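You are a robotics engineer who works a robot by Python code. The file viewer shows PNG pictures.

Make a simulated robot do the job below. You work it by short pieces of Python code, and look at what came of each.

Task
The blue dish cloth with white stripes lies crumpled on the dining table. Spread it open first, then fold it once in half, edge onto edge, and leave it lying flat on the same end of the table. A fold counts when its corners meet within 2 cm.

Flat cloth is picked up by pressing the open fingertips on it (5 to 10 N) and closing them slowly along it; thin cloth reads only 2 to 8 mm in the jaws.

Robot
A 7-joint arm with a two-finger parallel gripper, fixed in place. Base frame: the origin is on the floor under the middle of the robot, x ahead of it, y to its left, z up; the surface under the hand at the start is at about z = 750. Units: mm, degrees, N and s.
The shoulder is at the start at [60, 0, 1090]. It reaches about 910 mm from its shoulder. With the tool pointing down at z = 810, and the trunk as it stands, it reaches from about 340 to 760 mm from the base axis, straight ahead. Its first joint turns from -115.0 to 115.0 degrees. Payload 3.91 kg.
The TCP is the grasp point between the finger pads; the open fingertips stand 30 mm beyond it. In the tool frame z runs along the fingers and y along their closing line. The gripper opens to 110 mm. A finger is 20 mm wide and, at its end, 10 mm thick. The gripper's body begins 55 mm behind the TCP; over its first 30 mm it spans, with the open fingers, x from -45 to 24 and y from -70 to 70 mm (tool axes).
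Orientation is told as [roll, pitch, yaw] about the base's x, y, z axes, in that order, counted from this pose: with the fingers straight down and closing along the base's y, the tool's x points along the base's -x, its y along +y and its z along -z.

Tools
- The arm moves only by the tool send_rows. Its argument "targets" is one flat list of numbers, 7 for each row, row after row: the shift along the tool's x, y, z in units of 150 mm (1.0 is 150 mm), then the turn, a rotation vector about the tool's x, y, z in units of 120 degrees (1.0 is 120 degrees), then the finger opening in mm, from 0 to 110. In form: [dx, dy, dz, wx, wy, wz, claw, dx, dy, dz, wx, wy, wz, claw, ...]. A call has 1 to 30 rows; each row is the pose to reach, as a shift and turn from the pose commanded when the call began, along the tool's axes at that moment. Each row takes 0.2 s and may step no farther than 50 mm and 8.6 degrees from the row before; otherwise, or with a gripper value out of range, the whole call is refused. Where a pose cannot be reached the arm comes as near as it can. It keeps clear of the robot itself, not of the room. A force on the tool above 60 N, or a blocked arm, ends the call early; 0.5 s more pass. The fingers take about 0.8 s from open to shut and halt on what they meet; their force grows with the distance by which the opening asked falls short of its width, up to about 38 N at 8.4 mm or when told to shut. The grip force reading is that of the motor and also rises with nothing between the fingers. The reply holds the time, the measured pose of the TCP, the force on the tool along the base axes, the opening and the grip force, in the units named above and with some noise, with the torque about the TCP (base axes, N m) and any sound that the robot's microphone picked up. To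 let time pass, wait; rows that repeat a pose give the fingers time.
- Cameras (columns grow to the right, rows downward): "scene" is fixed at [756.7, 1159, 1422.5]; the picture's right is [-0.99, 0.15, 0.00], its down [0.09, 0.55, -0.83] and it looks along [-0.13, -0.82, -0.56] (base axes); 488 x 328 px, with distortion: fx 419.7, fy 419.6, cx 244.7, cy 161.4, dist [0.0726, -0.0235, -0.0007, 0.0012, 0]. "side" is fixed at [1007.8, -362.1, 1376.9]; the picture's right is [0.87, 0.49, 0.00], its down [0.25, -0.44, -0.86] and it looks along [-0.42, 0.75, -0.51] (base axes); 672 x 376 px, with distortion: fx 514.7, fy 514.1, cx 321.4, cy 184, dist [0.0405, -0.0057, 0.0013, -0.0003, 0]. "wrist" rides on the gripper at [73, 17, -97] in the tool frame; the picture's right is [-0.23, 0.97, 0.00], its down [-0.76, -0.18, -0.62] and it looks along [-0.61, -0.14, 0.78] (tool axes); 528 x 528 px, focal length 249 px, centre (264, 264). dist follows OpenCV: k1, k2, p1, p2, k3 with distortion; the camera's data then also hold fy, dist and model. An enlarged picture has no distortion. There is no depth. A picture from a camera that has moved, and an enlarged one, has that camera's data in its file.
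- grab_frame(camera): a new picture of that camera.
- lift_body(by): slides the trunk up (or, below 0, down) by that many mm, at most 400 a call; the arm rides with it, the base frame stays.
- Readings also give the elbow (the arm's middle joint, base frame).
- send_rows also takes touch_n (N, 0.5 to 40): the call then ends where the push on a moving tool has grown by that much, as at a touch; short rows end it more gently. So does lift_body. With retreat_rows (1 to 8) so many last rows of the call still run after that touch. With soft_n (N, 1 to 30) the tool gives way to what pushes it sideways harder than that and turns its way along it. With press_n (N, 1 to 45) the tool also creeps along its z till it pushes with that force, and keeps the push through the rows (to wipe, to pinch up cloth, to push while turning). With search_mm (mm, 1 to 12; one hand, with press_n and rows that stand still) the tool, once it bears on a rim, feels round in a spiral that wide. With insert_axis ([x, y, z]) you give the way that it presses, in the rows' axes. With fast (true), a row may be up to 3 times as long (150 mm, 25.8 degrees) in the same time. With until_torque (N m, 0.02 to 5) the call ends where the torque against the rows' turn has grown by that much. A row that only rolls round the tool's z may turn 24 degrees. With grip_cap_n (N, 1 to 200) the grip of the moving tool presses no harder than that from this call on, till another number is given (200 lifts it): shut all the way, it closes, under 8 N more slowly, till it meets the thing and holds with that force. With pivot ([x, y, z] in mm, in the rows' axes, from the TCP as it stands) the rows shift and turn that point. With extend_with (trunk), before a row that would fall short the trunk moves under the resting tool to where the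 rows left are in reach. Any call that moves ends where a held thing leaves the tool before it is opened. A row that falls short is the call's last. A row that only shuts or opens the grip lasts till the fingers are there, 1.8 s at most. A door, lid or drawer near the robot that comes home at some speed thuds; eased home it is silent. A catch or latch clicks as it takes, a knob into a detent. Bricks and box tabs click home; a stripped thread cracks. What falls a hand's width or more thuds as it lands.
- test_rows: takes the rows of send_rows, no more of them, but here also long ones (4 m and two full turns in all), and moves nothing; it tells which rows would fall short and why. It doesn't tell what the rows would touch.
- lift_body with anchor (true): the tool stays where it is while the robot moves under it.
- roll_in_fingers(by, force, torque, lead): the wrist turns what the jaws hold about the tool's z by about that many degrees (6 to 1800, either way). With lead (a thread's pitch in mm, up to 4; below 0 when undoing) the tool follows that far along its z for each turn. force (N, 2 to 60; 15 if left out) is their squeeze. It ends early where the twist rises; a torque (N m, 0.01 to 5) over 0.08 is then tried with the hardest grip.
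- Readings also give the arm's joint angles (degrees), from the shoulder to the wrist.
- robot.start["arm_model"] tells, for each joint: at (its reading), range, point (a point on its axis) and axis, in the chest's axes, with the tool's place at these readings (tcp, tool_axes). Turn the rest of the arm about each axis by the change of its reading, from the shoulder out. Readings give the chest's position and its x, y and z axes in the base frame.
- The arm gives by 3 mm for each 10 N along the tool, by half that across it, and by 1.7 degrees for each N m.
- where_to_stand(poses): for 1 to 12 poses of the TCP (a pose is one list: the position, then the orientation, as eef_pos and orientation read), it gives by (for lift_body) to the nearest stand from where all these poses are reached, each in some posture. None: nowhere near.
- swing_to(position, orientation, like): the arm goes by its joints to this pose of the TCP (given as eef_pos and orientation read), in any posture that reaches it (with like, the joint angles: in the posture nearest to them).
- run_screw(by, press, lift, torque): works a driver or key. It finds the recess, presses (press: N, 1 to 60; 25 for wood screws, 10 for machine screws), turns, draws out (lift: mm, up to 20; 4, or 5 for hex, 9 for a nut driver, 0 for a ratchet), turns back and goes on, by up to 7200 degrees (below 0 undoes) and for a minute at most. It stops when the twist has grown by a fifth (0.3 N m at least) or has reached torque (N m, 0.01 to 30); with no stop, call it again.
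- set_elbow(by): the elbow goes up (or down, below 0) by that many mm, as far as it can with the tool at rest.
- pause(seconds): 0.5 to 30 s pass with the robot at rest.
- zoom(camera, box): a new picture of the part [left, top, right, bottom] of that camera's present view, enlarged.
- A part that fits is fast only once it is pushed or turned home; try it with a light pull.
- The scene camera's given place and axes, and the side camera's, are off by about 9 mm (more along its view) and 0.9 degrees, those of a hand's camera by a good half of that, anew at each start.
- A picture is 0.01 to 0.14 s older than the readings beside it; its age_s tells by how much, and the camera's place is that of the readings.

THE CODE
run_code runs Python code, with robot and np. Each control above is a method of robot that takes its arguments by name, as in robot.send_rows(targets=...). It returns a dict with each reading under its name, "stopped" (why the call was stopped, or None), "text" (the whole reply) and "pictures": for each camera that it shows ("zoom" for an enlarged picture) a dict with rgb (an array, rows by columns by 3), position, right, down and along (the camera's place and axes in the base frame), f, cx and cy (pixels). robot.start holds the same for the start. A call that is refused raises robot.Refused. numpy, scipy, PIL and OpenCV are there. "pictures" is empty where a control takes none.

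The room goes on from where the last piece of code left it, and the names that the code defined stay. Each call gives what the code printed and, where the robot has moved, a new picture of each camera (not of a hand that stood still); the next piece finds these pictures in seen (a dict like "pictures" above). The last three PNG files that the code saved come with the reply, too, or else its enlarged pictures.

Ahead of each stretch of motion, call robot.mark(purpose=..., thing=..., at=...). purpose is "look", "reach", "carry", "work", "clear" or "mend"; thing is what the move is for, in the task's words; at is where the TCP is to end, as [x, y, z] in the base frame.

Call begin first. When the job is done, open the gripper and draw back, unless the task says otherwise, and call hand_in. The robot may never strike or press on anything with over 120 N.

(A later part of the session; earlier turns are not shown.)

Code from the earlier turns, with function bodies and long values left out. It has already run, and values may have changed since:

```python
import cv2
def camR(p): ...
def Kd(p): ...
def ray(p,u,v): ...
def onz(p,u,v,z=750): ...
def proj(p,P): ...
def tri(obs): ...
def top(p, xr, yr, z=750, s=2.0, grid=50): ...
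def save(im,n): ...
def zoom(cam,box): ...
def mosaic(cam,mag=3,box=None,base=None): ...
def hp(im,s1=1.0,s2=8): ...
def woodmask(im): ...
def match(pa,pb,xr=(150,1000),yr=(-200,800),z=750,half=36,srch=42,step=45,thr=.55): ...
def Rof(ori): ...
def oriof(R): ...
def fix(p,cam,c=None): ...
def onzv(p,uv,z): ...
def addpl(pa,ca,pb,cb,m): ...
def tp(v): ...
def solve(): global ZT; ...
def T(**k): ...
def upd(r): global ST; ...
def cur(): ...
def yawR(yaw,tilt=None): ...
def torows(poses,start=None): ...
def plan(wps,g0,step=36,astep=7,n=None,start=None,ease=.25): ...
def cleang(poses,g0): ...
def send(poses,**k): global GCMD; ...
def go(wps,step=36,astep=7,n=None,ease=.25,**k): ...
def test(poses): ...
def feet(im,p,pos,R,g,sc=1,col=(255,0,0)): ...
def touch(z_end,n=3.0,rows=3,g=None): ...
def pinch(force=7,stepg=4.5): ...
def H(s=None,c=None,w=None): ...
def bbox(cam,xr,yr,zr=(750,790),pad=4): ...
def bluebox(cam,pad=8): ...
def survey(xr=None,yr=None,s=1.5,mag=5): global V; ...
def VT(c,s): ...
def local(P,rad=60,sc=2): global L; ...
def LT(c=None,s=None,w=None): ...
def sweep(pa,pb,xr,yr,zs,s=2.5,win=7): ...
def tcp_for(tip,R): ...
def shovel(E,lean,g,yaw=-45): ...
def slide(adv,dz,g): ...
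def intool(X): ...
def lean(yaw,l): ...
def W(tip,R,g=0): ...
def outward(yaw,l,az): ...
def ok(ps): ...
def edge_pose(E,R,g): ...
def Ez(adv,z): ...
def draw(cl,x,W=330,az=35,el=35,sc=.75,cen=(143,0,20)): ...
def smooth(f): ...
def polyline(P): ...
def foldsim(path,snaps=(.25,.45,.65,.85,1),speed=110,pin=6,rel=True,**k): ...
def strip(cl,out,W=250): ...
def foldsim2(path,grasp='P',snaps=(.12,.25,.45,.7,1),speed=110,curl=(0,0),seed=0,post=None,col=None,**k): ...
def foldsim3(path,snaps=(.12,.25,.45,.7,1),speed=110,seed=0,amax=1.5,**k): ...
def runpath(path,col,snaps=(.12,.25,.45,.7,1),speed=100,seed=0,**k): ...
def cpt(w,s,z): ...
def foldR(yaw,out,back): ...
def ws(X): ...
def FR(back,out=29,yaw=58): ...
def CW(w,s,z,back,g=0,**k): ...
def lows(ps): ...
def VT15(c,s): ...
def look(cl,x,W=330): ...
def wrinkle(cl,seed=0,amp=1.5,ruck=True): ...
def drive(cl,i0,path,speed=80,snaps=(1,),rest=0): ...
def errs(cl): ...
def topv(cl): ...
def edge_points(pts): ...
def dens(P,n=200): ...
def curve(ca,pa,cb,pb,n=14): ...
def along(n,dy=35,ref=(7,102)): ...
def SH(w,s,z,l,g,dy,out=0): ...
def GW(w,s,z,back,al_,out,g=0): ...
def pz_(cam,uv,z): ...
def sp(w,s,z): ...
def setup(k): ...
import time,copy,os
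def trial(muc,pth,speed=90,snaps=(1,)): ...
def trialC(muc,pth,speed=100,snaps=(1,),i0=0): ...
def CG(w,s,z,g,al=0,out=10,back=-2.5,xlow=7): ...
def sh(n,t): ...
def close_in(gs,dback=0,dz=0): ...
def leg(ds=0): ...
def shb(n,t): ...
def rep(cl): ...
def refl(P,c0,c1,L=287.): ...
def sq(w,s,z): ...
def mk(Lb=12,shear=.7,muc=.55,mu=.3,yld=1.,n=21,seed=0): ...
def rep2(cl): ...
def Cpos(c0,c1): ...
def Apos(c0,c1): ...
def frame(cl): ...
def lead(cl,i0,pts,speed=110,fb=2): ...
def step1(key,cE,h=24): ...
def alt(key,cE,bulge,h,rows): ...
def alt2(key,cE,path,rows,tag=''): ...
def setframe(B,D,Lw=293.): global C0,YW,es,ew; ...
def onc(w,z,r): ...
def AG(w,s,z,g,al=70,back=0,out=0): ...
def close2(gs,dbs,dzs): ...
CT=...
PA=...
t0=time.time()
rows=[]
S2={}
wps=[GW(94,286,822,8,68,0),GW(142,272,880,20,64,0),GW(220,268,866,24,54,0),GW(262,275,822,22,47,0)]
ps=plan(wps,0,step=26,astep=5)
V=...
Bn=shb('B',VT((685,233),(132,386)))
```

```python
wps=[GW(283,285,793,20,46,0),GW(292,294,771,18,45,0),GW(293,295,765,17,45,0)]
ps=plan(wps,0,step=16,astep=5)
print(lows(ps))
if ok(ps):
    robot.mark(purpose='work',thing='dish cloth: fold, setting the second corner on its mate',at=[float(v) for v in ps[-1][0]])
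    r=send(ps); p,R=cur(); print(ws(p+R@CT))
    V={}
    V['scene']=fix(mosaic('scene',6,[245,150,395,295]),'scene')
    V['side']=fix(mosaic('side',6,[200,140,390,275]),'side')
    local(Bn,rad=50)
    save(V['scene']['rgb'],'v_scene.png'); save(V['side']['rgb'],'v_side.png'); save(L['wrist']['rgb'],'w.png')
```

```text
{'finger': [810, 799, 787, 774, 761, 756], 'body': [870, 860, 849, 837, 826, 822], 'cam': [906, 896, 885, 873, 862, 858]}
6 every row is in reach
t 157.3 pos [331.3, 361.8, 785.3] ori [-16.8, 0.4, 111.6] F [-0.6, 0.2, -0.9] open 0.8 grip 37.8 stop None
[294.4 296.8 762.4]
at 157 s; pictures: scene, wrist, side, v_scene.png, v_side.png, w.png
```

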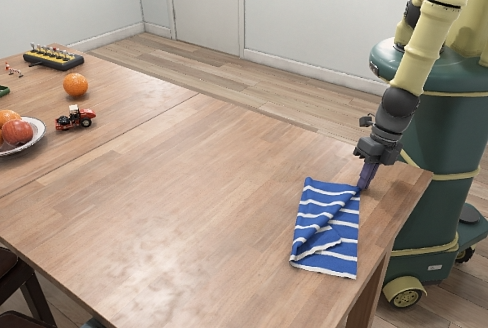

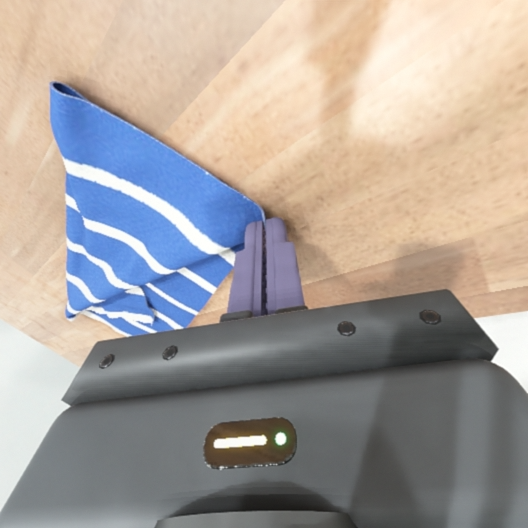

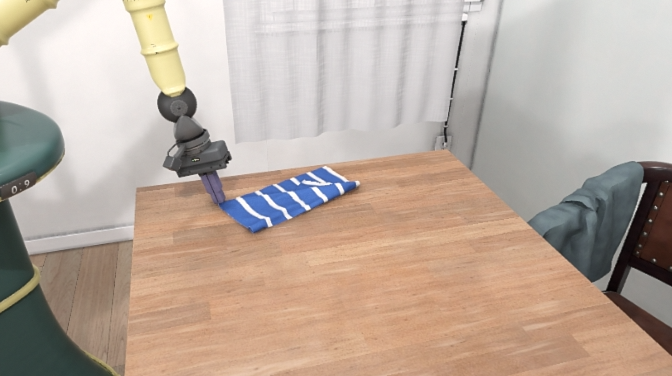

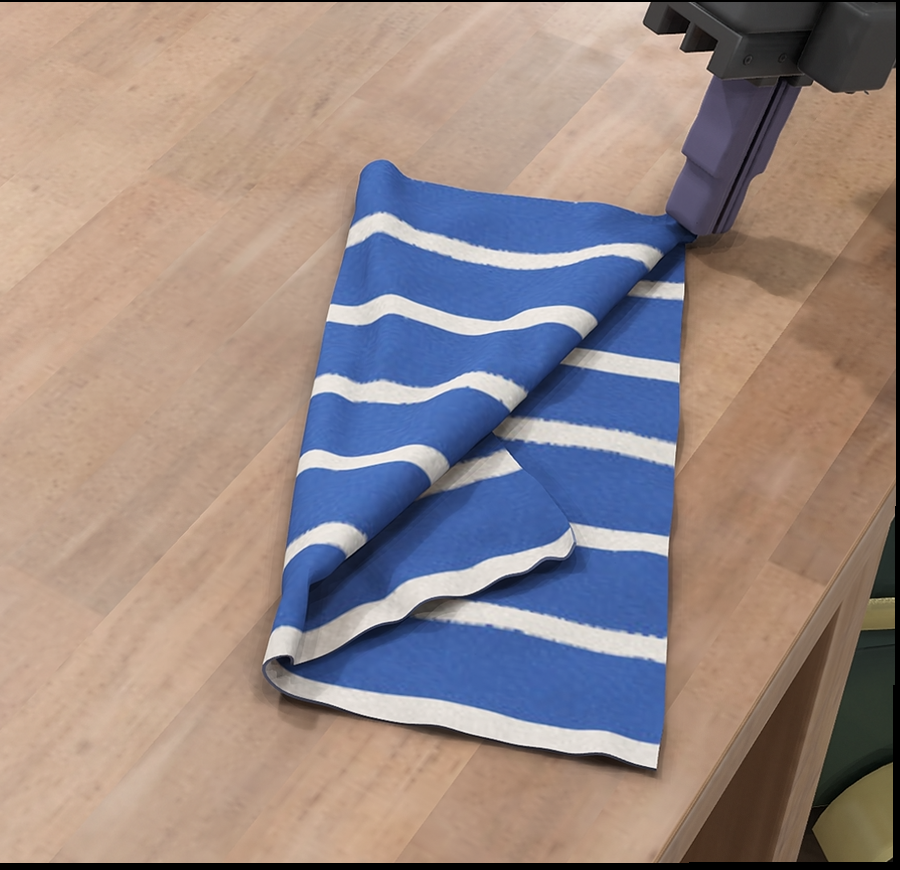

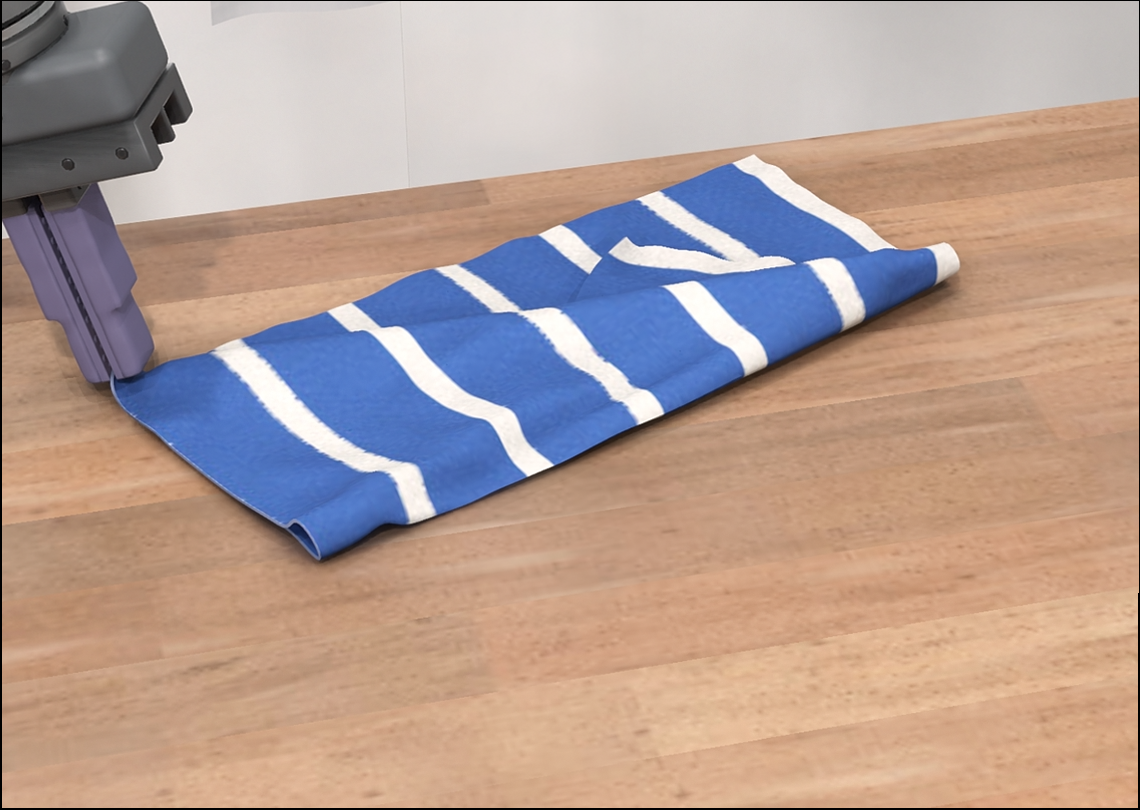

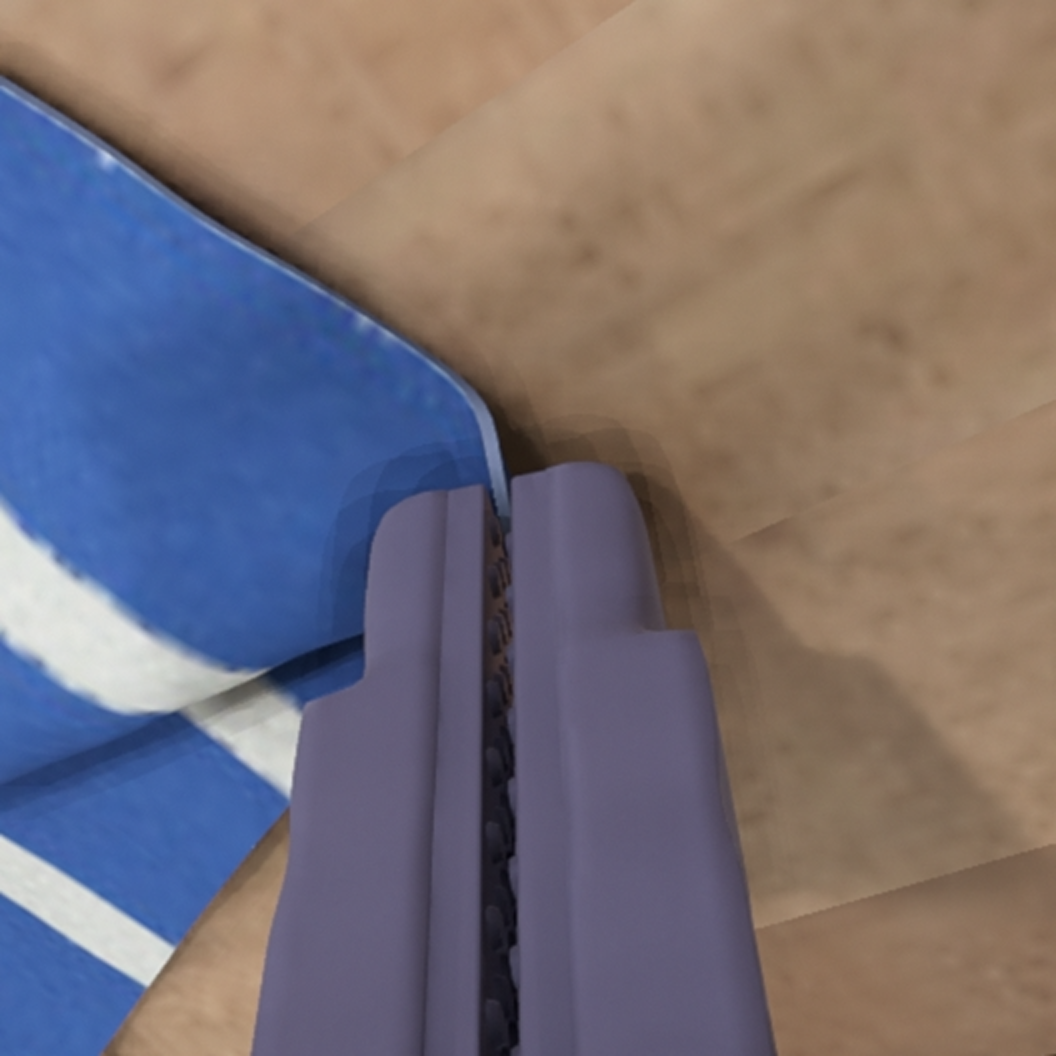

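```python
t0=time.time(); rows=[]
def hem(cl):
    f=frame(cl); o=f(287,0,0); w=f(288,0,0)-o
    return ((cl.x[:21]-o)@w).min().round()
for key in ((13,.8,.8,.3),(12,.7,.55,.3)):
    cl=copy.deepcopy(S2[key]); lead(cl,20,[(288,293,8)],fb=1); S2[key,'b']=cl; print(key,rep2(cl),cl.x[0].round())
    for tag,pth in {'low':[(275,70,14),(284,35,14),(288,0,6)],
                    'h40':[(268,75,30),(274,40,42),(284,10,28),(288,0,6)],
                    'h40fw':[(285,78,30),(292,45,40),(292,10,26),(288,0,6)],
                    'h55back':[(250,65,35),(250,20,55),(272,-6,40),(288,0,6)]}.items():
        c2=copy.deepcopy(cl); f=frame(c2); sn=drive(c2,0,[f(*a) for a in pth],speed=100,snaps=(.4,.7,1),rest=200); sn[-1]=c2.x.copy()
        print('  ',tag,rep2(c2),'hem',hem(c2),round(time.time()-t0))
        rows.append(np.hstack([draw(cl,x,W=240,sc=.62,az=35,el=45,cen=(200,0,20)) for x in sn]))
save(np.hstack([np.vstack(rows[:4]),np.vstack(rows[4:])]),'s.png')
```

```text
(13, 0.8, 0.8, 0.3) rot -3.1 slide 5 C-D [ -6. 107.] A-B [-4. -4.] zmax 31 [278. -37.   2.]
   low rot -0.4 slide 20 C-D [-24.  25.] A-B [  1. -11.] zmax 21 hem -74.0 5
   h40 rot 0.2 slide 17 C-D [-19.  15.] A-B [ -0. -12.] zmax 18 hem -48.0 9
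   h40fw rot -1.7 slide 11 C-D [-3. 10.] A-B [  0. -11.] zmax 15 hem -44.0 14
   h55back rot -2.6 slide 10 C-D [-6. 17.] A-B [ 12. -29.] zmax 24 hem -56.0 21
(12, 0.7, 0.55, 0.3) rot -2.7 slide 4 C-D [-5. 89.] A-B [-0. -3.] zmax 27 [280. -55.   2.]
   low rot -2.7 slide 5 C-D [-1.  0.] A-B [-1. -1.] zmax 6 hem -2.0 26
   h40 rot -2.6 slide 5 C-D [1. 8.] A-B [  2. -11.] zmax 18 hem -23.0 31
   h40fw rot -2.3 slide 5 C-D [1. 3.] A-B [-0. -5.] zmax 16 hem -30.0 36
   h55back rot -0.5 slide 9 C-D [-11.   8.] A-B [ 14. -35.] zmax 22 hem -60.0 42
at 157 s; pictures: s.png
```

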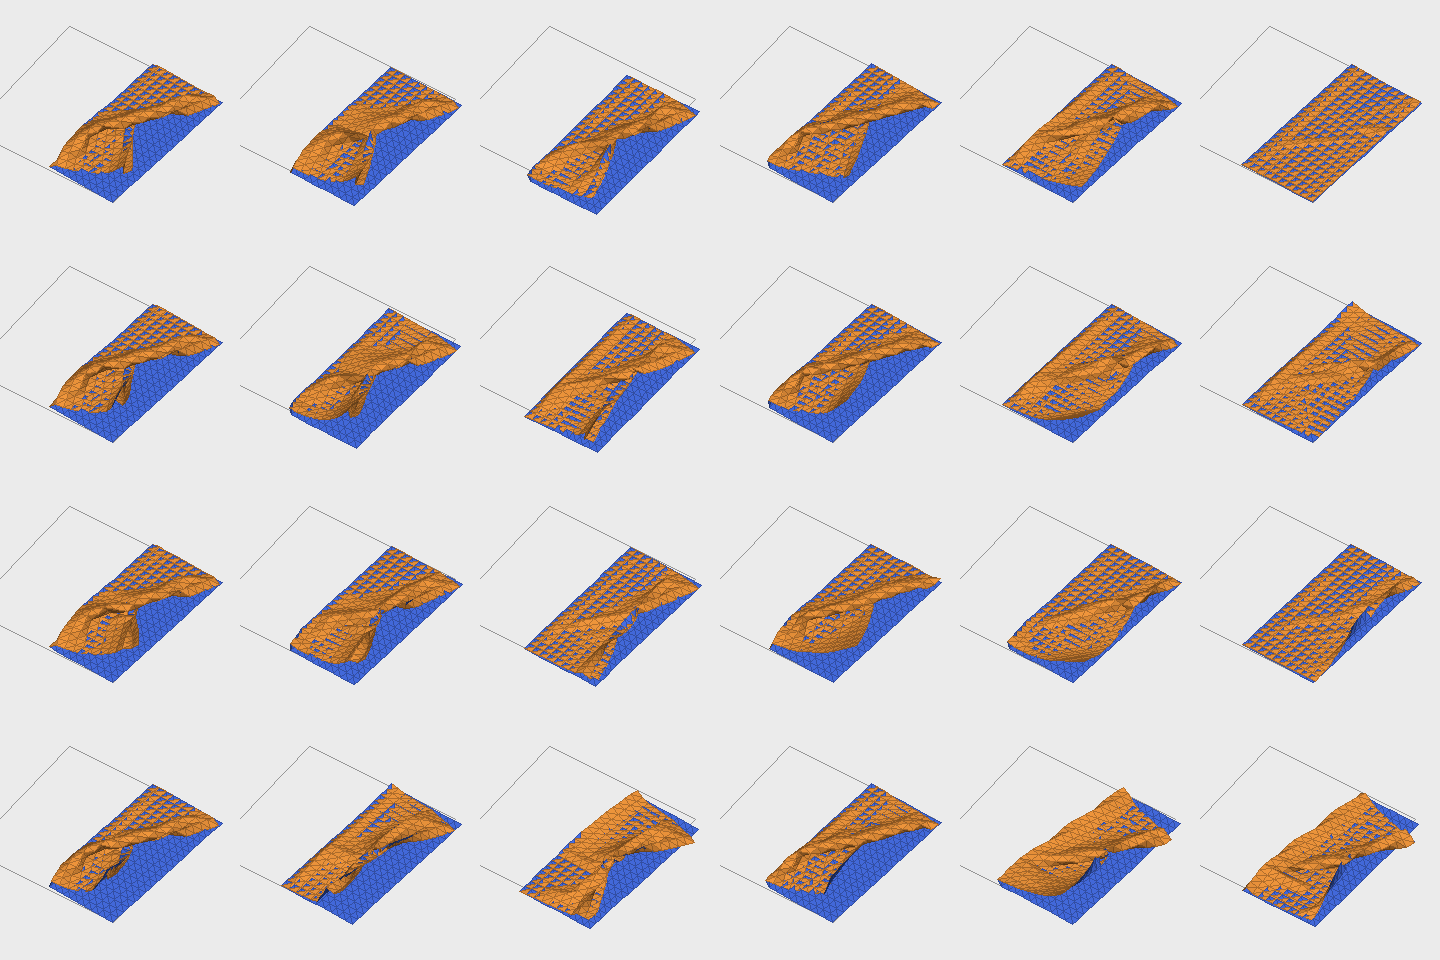

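```python
Cn=shb('C',VT((575,540),(626,237)))
c=ws(Cn); dirC=np.array([np.cos(np.radians(-11)),np.sin(np.radians(-11))]); pin=c[:2]-14*dirC; print(pin)
p,R=cur()
rel=[(p+R[:,1]*2.5+[0,0,2.5],R,6),(p+R[:,1]*5+[0,0,6],R,12)]
hov=AG(pin[0],pin[1],778,26,al=-11,back=-1)
wps=[(rel[1][0]+[0,0,22]+R[:,1]*2,FR(13,0,108),12),(cpt(275,220,832),FR(6,0,84),20),(cpt(260,112,824),FR(0,0,60),26),hov]
ps=rel+cleang(plan(wps,12,step=40,astep=8,start=(rel[-1][0],R)),12)
print(lows(ps)['finger']); print([round(q[2]) for q in ps])
if ok(ps):
    robot.mark(purpose='reach',thing='dish cloth: let go of the set corner and go to the other one',at=[float(v) for v in ps[-1][0]])
    r=send(ps)
    V={}
    V['scene']=fix(mosaic('scene',6,[245,150,395,295]),'scene')
    V['side']=fix(mosaic('side',6,[200,140,390,275]),'side')
    local(Cn,rad=40,sc=2)
```

```text
C [452.  536.6 760.8] [260.6  89.8 760.8] [0.5, 0.5]
[246.8  92.5]
[755, 758, 765, 780, 789, 796, 800, 801, 800, 797, 794, 782, 778]
[6, 12, 12, 12, 12, 16, 16, 21, 21, 26, 26, 26, 26]
13 every row is in reach
t 160.2 pos [453.0, 535.3, 810.0] ori [1.2, 0.3, 55.9] F [0.1, 0.4, -0.1] open 26.0 grip 0.0 stop None
at 160 s; pictures: scene, wrist, side, l_scene.png, l_side.png, l_wrist.png
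```

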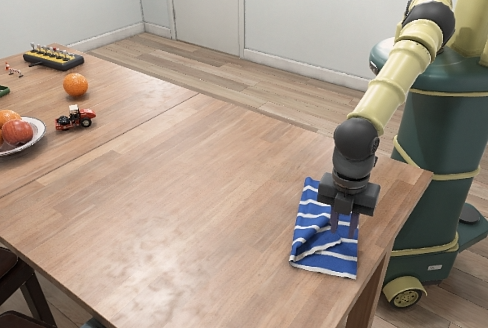

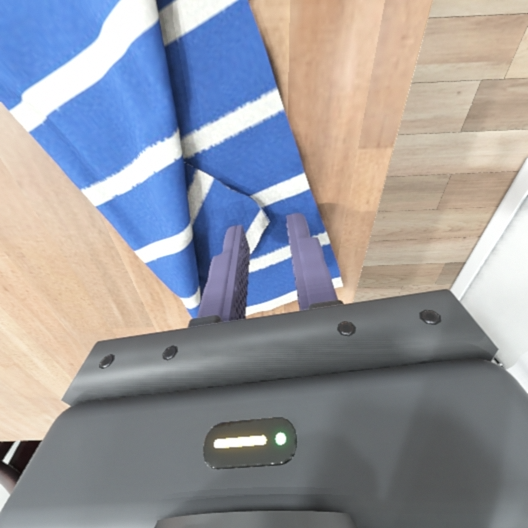

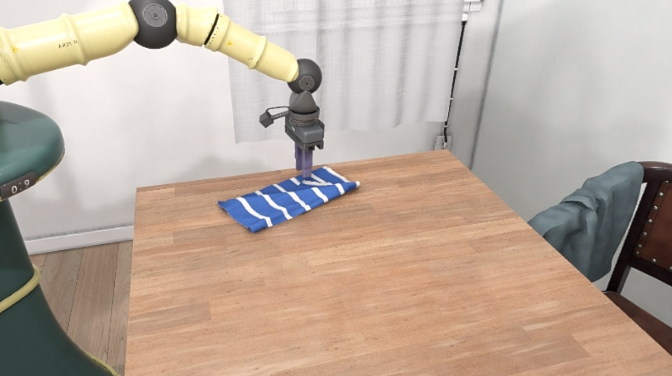

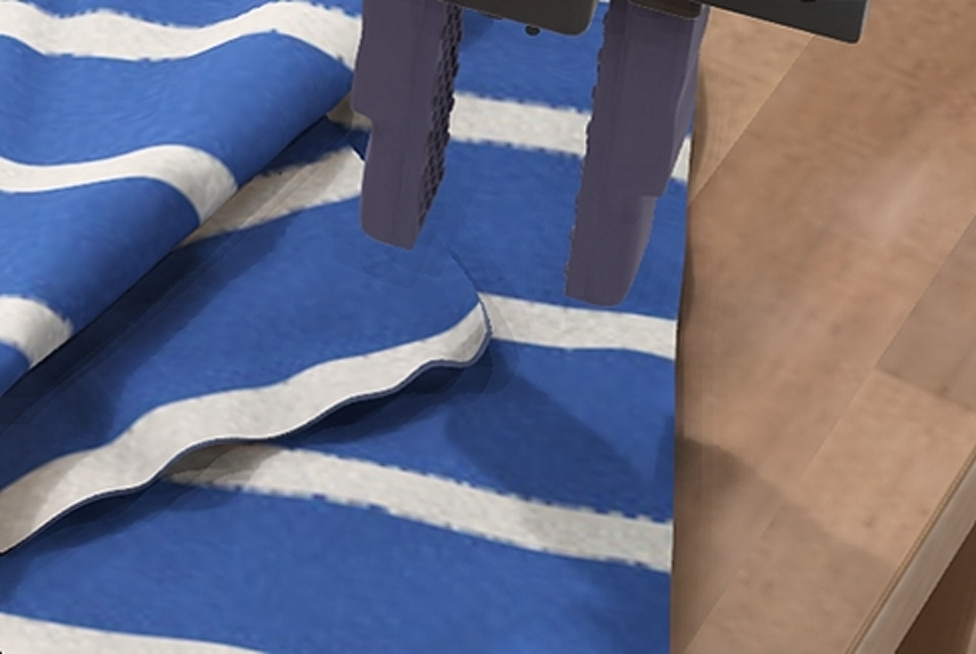

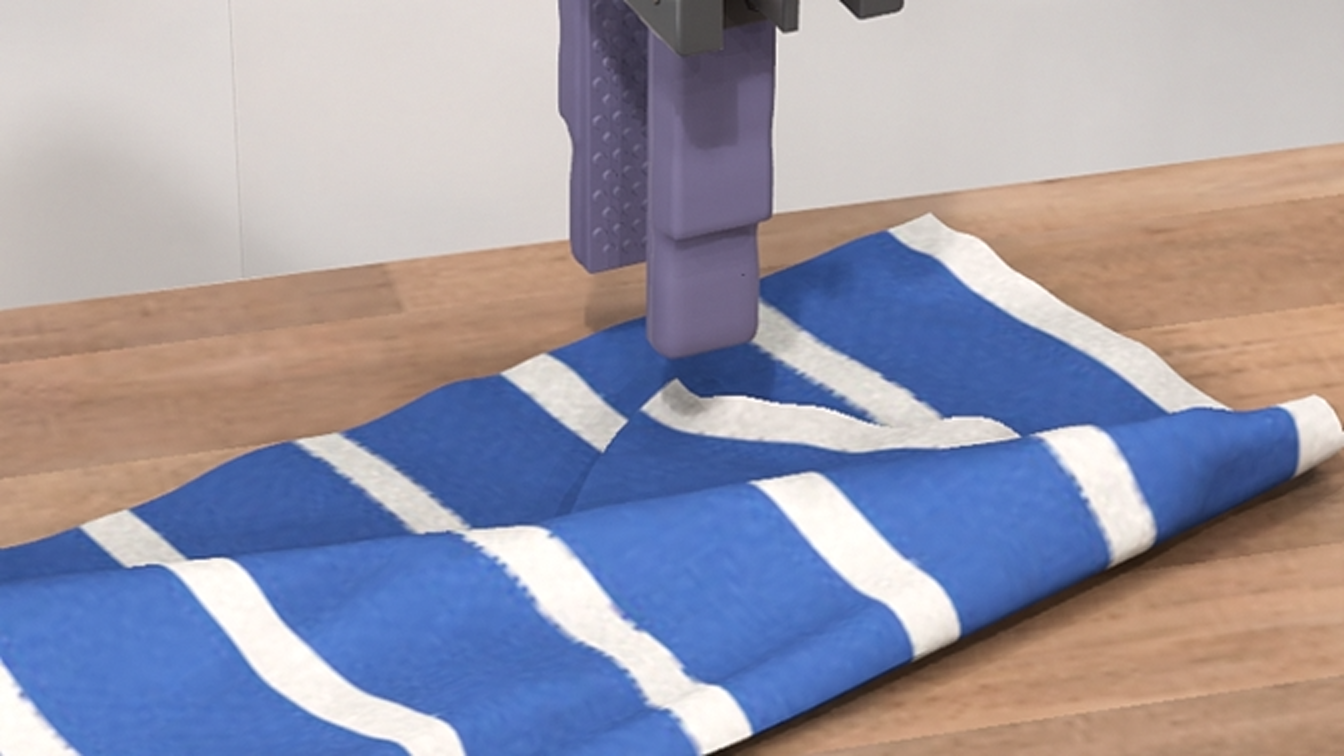

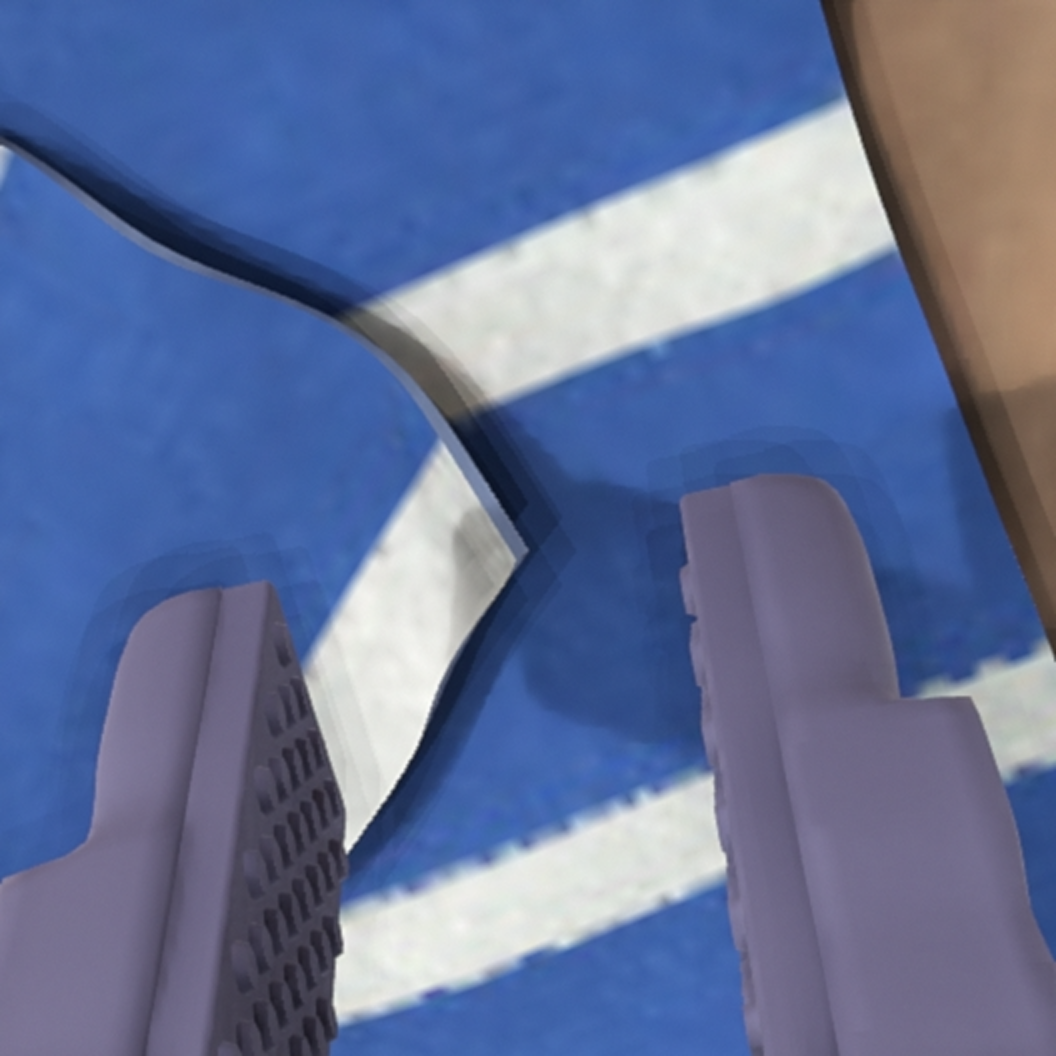

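```python
p,R=cur()
a=shb('C',LT((491,329),(677,379))); f1=shb('rear +x',LT(c=(441,190),w=(268,581))); f2=shb('front +x',LT(s=(590,273),w=(682,497))); a3=shb('Cw',LT(s=(677,379),w=(528,550)))
print(R.T@(a-p),R.T@(a3-f2))
for q in [(-10,-13,30),(-10,13,30),(10,13,30)]:
    X=p+R@np.array(q); print(q,[proj(L[c],X)[0].round() for c in L])
ps=[AG(pin[0]-.5,pin[1]-.5,z,g,al=-11,back=b) for z,g,b in ((776,26,-2),(771,22.5,-4),(766,22.5,-6),(761.5,22.5,-6),(758,22.5,-6),(756,22.5,-6),(755,22.5,-6),(754,22.5,-6),(753,22.5,-6),(752,22.5,-6),(751,22.5,-6),(750,22.5,-6),(749,22.5,-6))]
if ok(ps):
    robot.mark(purpose='reach',thing='dish cloth: corner of the top layer',at=[float(v) for v in ps[-4][0]])
    r=send(ps,touch_n=1.5)
    p,R=cur()
    for q in [(0,-11,30),(0,11,30)]: print(ws(p+R@np.array(q)).round(1))
    local(Cn,rad=35,sc=2)
```

```text
C [452.1 536.9 760.7] [260.6  89.5 760.7] [0.6, 0.6]
rear +x [458.6 519.5 780.5] [247.8 103.  780.5] [1.1, 1.1]
front +x [436.  533.2 781.9] [274.   99.2 781.9] [0.9, 0.9]
Cw [453.  537.3 760.7] [259.9  88.8 760.7] [0.6, 0.6]
[-1.1  0.6 49.4] [-13.  -12.2  20.9]
(-10, -13, 30) [array([411., 263.]), array([746., 315.]), array([376., 809.])]
(-10, 13, 30) [array([556., 306.]), array([690., 254.]), array([740., 740.])]
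(10, 13, 30) [array([584., 233.]), array([597., 275.]), array([692., 484.])]
13 every row is in reach
t 162.8 pos [458.9, 533.4, 785.0] ori [6.1, -0.4, 56.0] F [-0.2, -0.2, 0.9] open 22.9 grip 0.2 stop stopped in row 11: the force on the tool changed by as much as was asked; the commanded pose now lies on the row's line, as far along as the tool got
[245.3  91.3 754. ]
[266.8  87.2 756.3]
at 163 s; pictures: scene, wrist, side, l_scene.png, l_side.png, l_wrist.png
```

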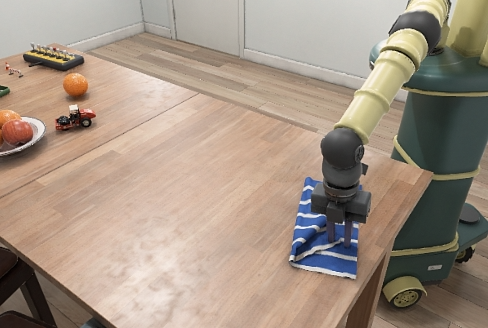

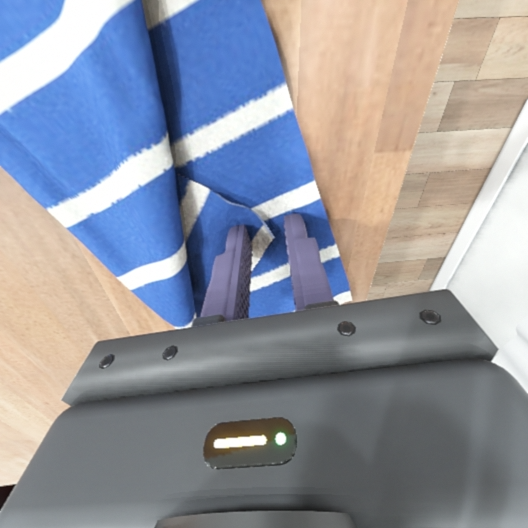

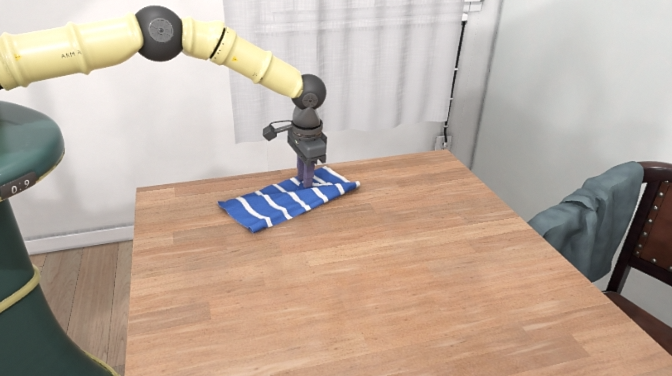

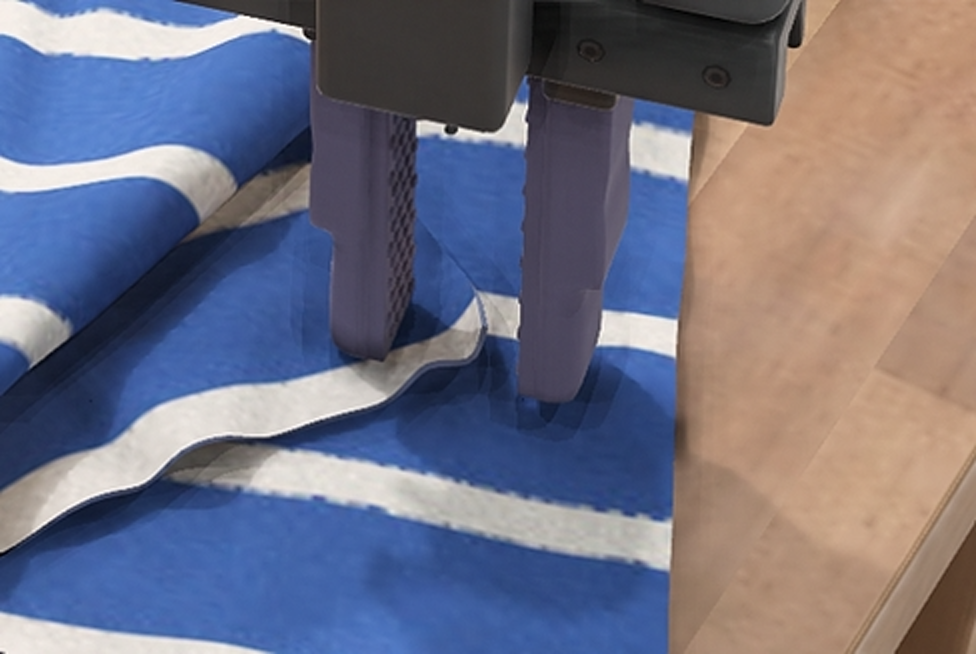

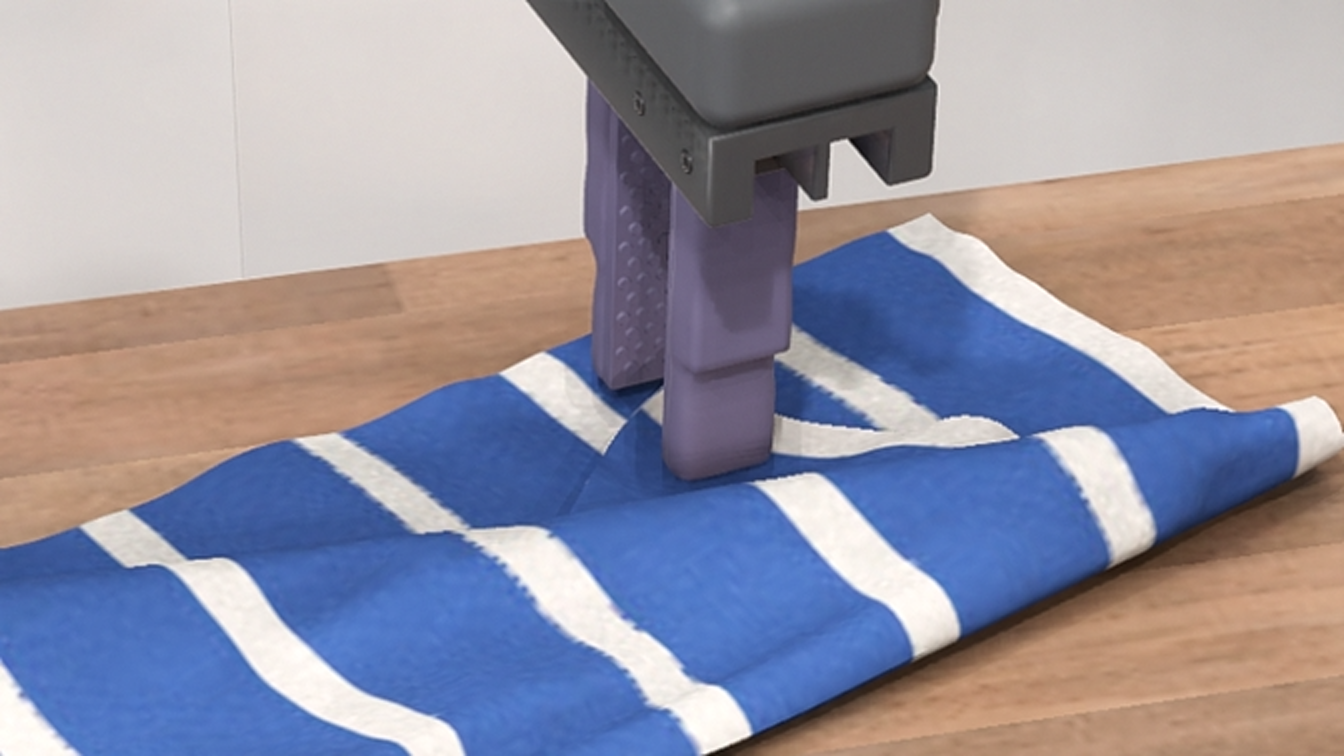

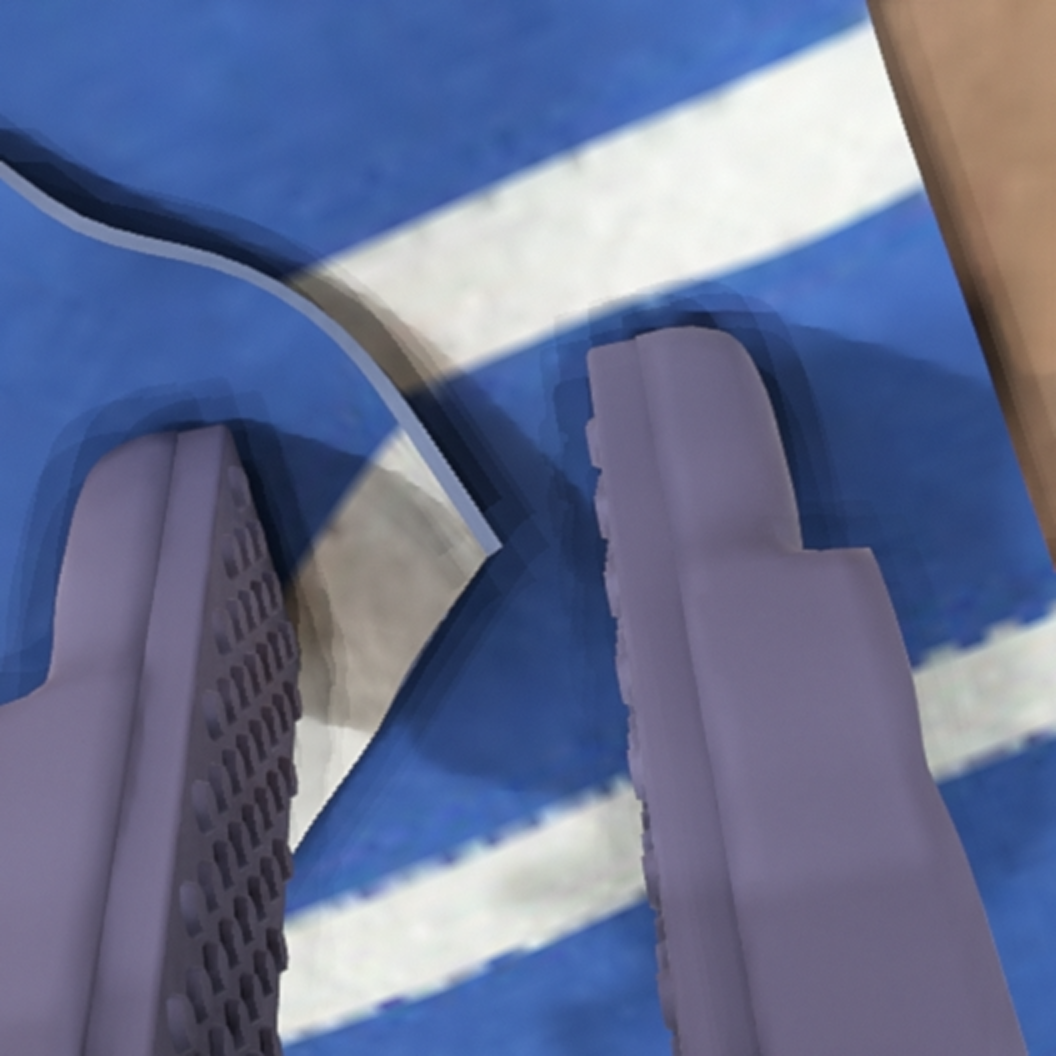

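```python
ps=close2([19,15.5,12,8.5,5,0,0],[0,0,0,0,0,1,2],[-.3,-.3,-.3,-.3,0,.3])
robot.mark(purpose='reach',thing='dish cloth: pinch the corner of the top layer',at=[float(v) for v in ps[-1][0]])
r=send(ps)
if r['opening']>0.6:
    p,R=cur(); CT=np.array([0,0,21.]); c=ws(p+R@CT); print(c)
    ps=plan([GW(c[0]+8,c[1]-4,c[2]+11,6,-14,0)],0,step=8)
    if ok(ps):
        robot.mark(purpose='work',thing='dish cloth: lift the corner to draw it out',at=[float(v) for v in ps[-1][0]])
        r=send(ps)
local(Cn,rad=50,sc=2)
```

```text
t 164.5 pos [466.8, 528.6, 784.0] ori [4.0, -0.4, 56.0] F [1.0, 0.0, 1.2] open 2.1 grip 11.4 stop None
[245.2  91.  763.1]
3 every row is in reach
t 165.7 pos [459.7, 535.9, 794.4] ori [-5.9, 0.1, 52.9] F [-1.2, 0.6, 0.7] open 2.1 grip 11.2 stop None
at 166 s; pictures: scene, wrist, side, l_scene.png, l_side.png, l_wrist.png
```

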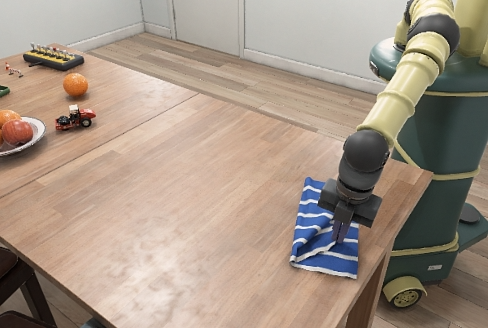

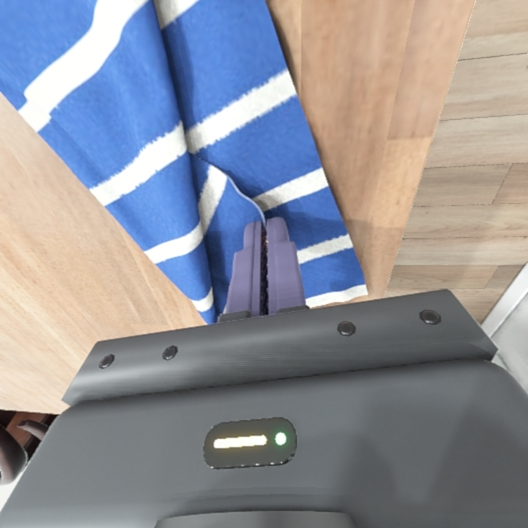

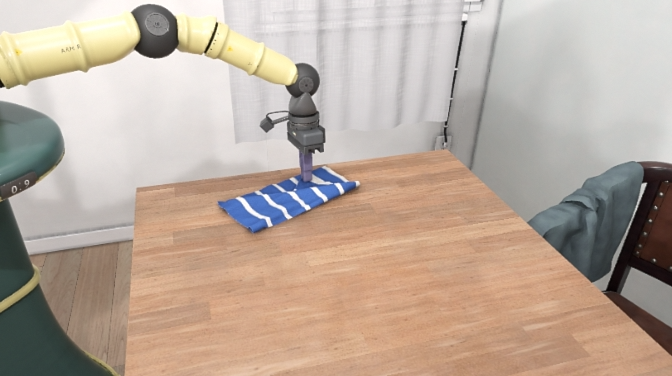

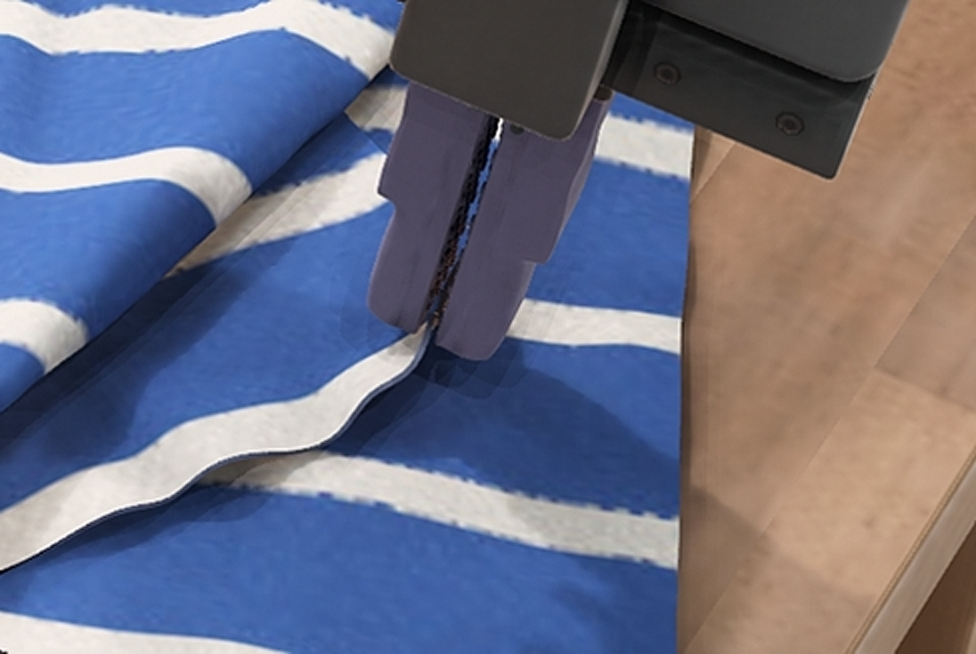

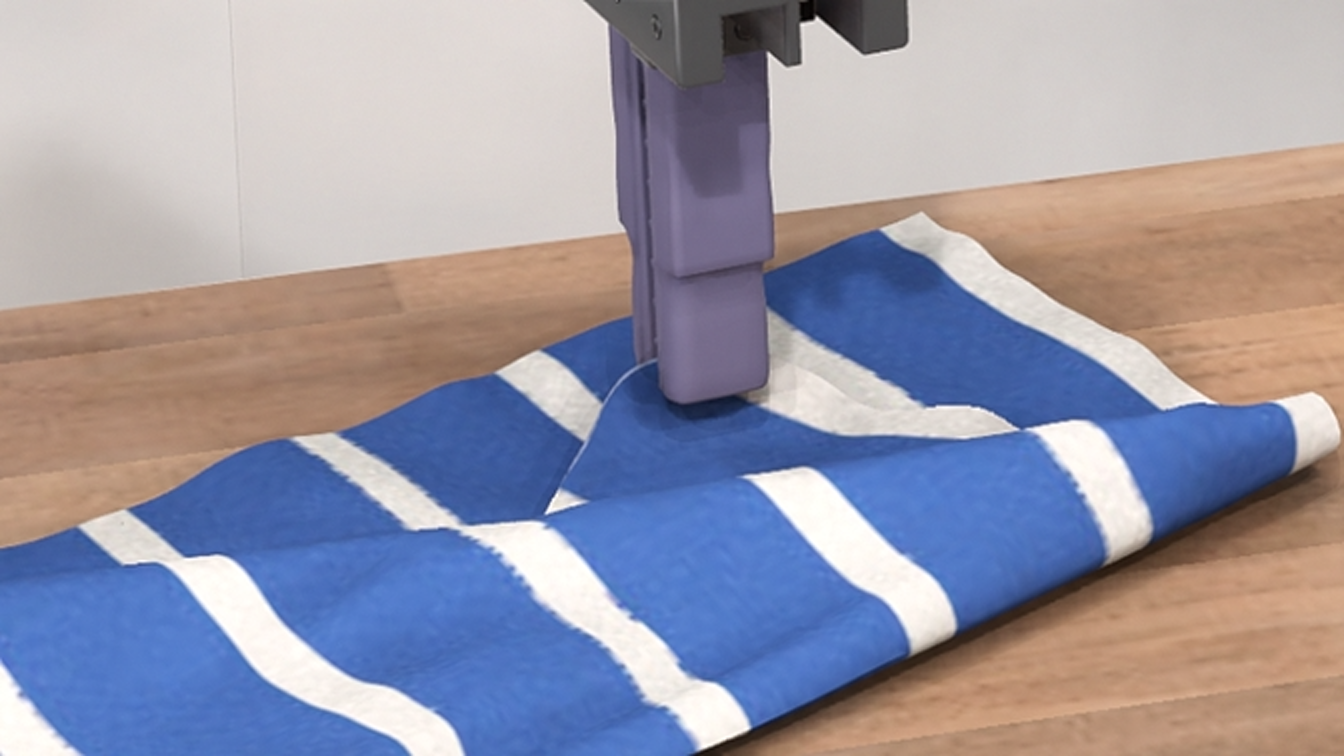

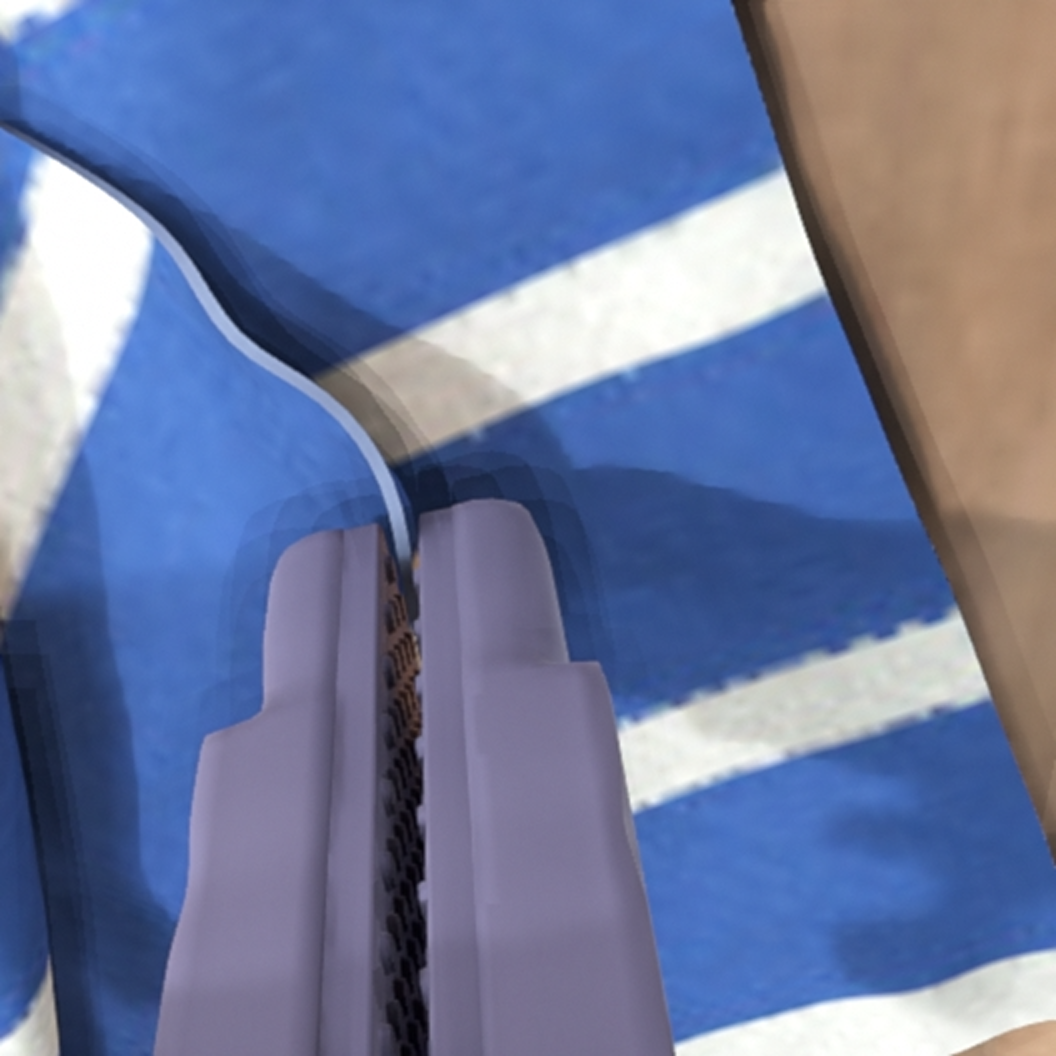

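```python
wps=[GW(272,72,776,10,-17,5),GW(283,50,776,10,-20,10),GW(289,28,775,10,-23,15)]
ps=plan(wps,0,step=11,astep=4)
ok(plan(wps+[GW(296,-18,768,8,-26,20)],0,step=20))
print(lows(ps)['finger'])
if ok(ps):
    robot.mark(purpose='work',thing='dish cloth: fold, drawing the corner out to its mate',at=[float(v) for v in ps[-1][0]])
    r=send(ps); p,R=cur(); print(ws(p+R@CT))
    V={}
    V['scene']=fix(mosaic('scene',6,[245,150,395,295]),'scene')
    V['side']=fix(mosaic('side',6,[200,140,390,275]),'side')
    save(V['scene']['rgb'],'v_scene.png'); save(V['side']['rgb'],'v_side.png')
    wr=robot.grab_frame(camera='wrist')['pictures']['wrist']
    save(cv2.resize(wr['rgb'][:340],None,fx=2,fy=2,interpolation=cv2.INTER_CUBIC),'v_wrist.png')
```

```text
8 would fall short: row 8 (row 8: the arm is stretched; short by 6.0 mm and 1.0 degrees; the last pose is in reach with the trunk moved by -50.0 mm; with extend_with the robot looks for a place from which the rows are in reach)
[764, 764, 764, 764, 764, 764, 763, 762, 762]
9 every row is in reach
t 168.0 pos [442.2, 604.4, 795.4] ori [-10.3, -14.8, 46.4] F [1.2, 1.1, 1.0] open 2.1 grip 11.6 stop None
[290.8  27.7 775.4]
at 168 s; pictures: scene, wrist, side, v_scene.png, v_side.png, v_wrist.png
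```

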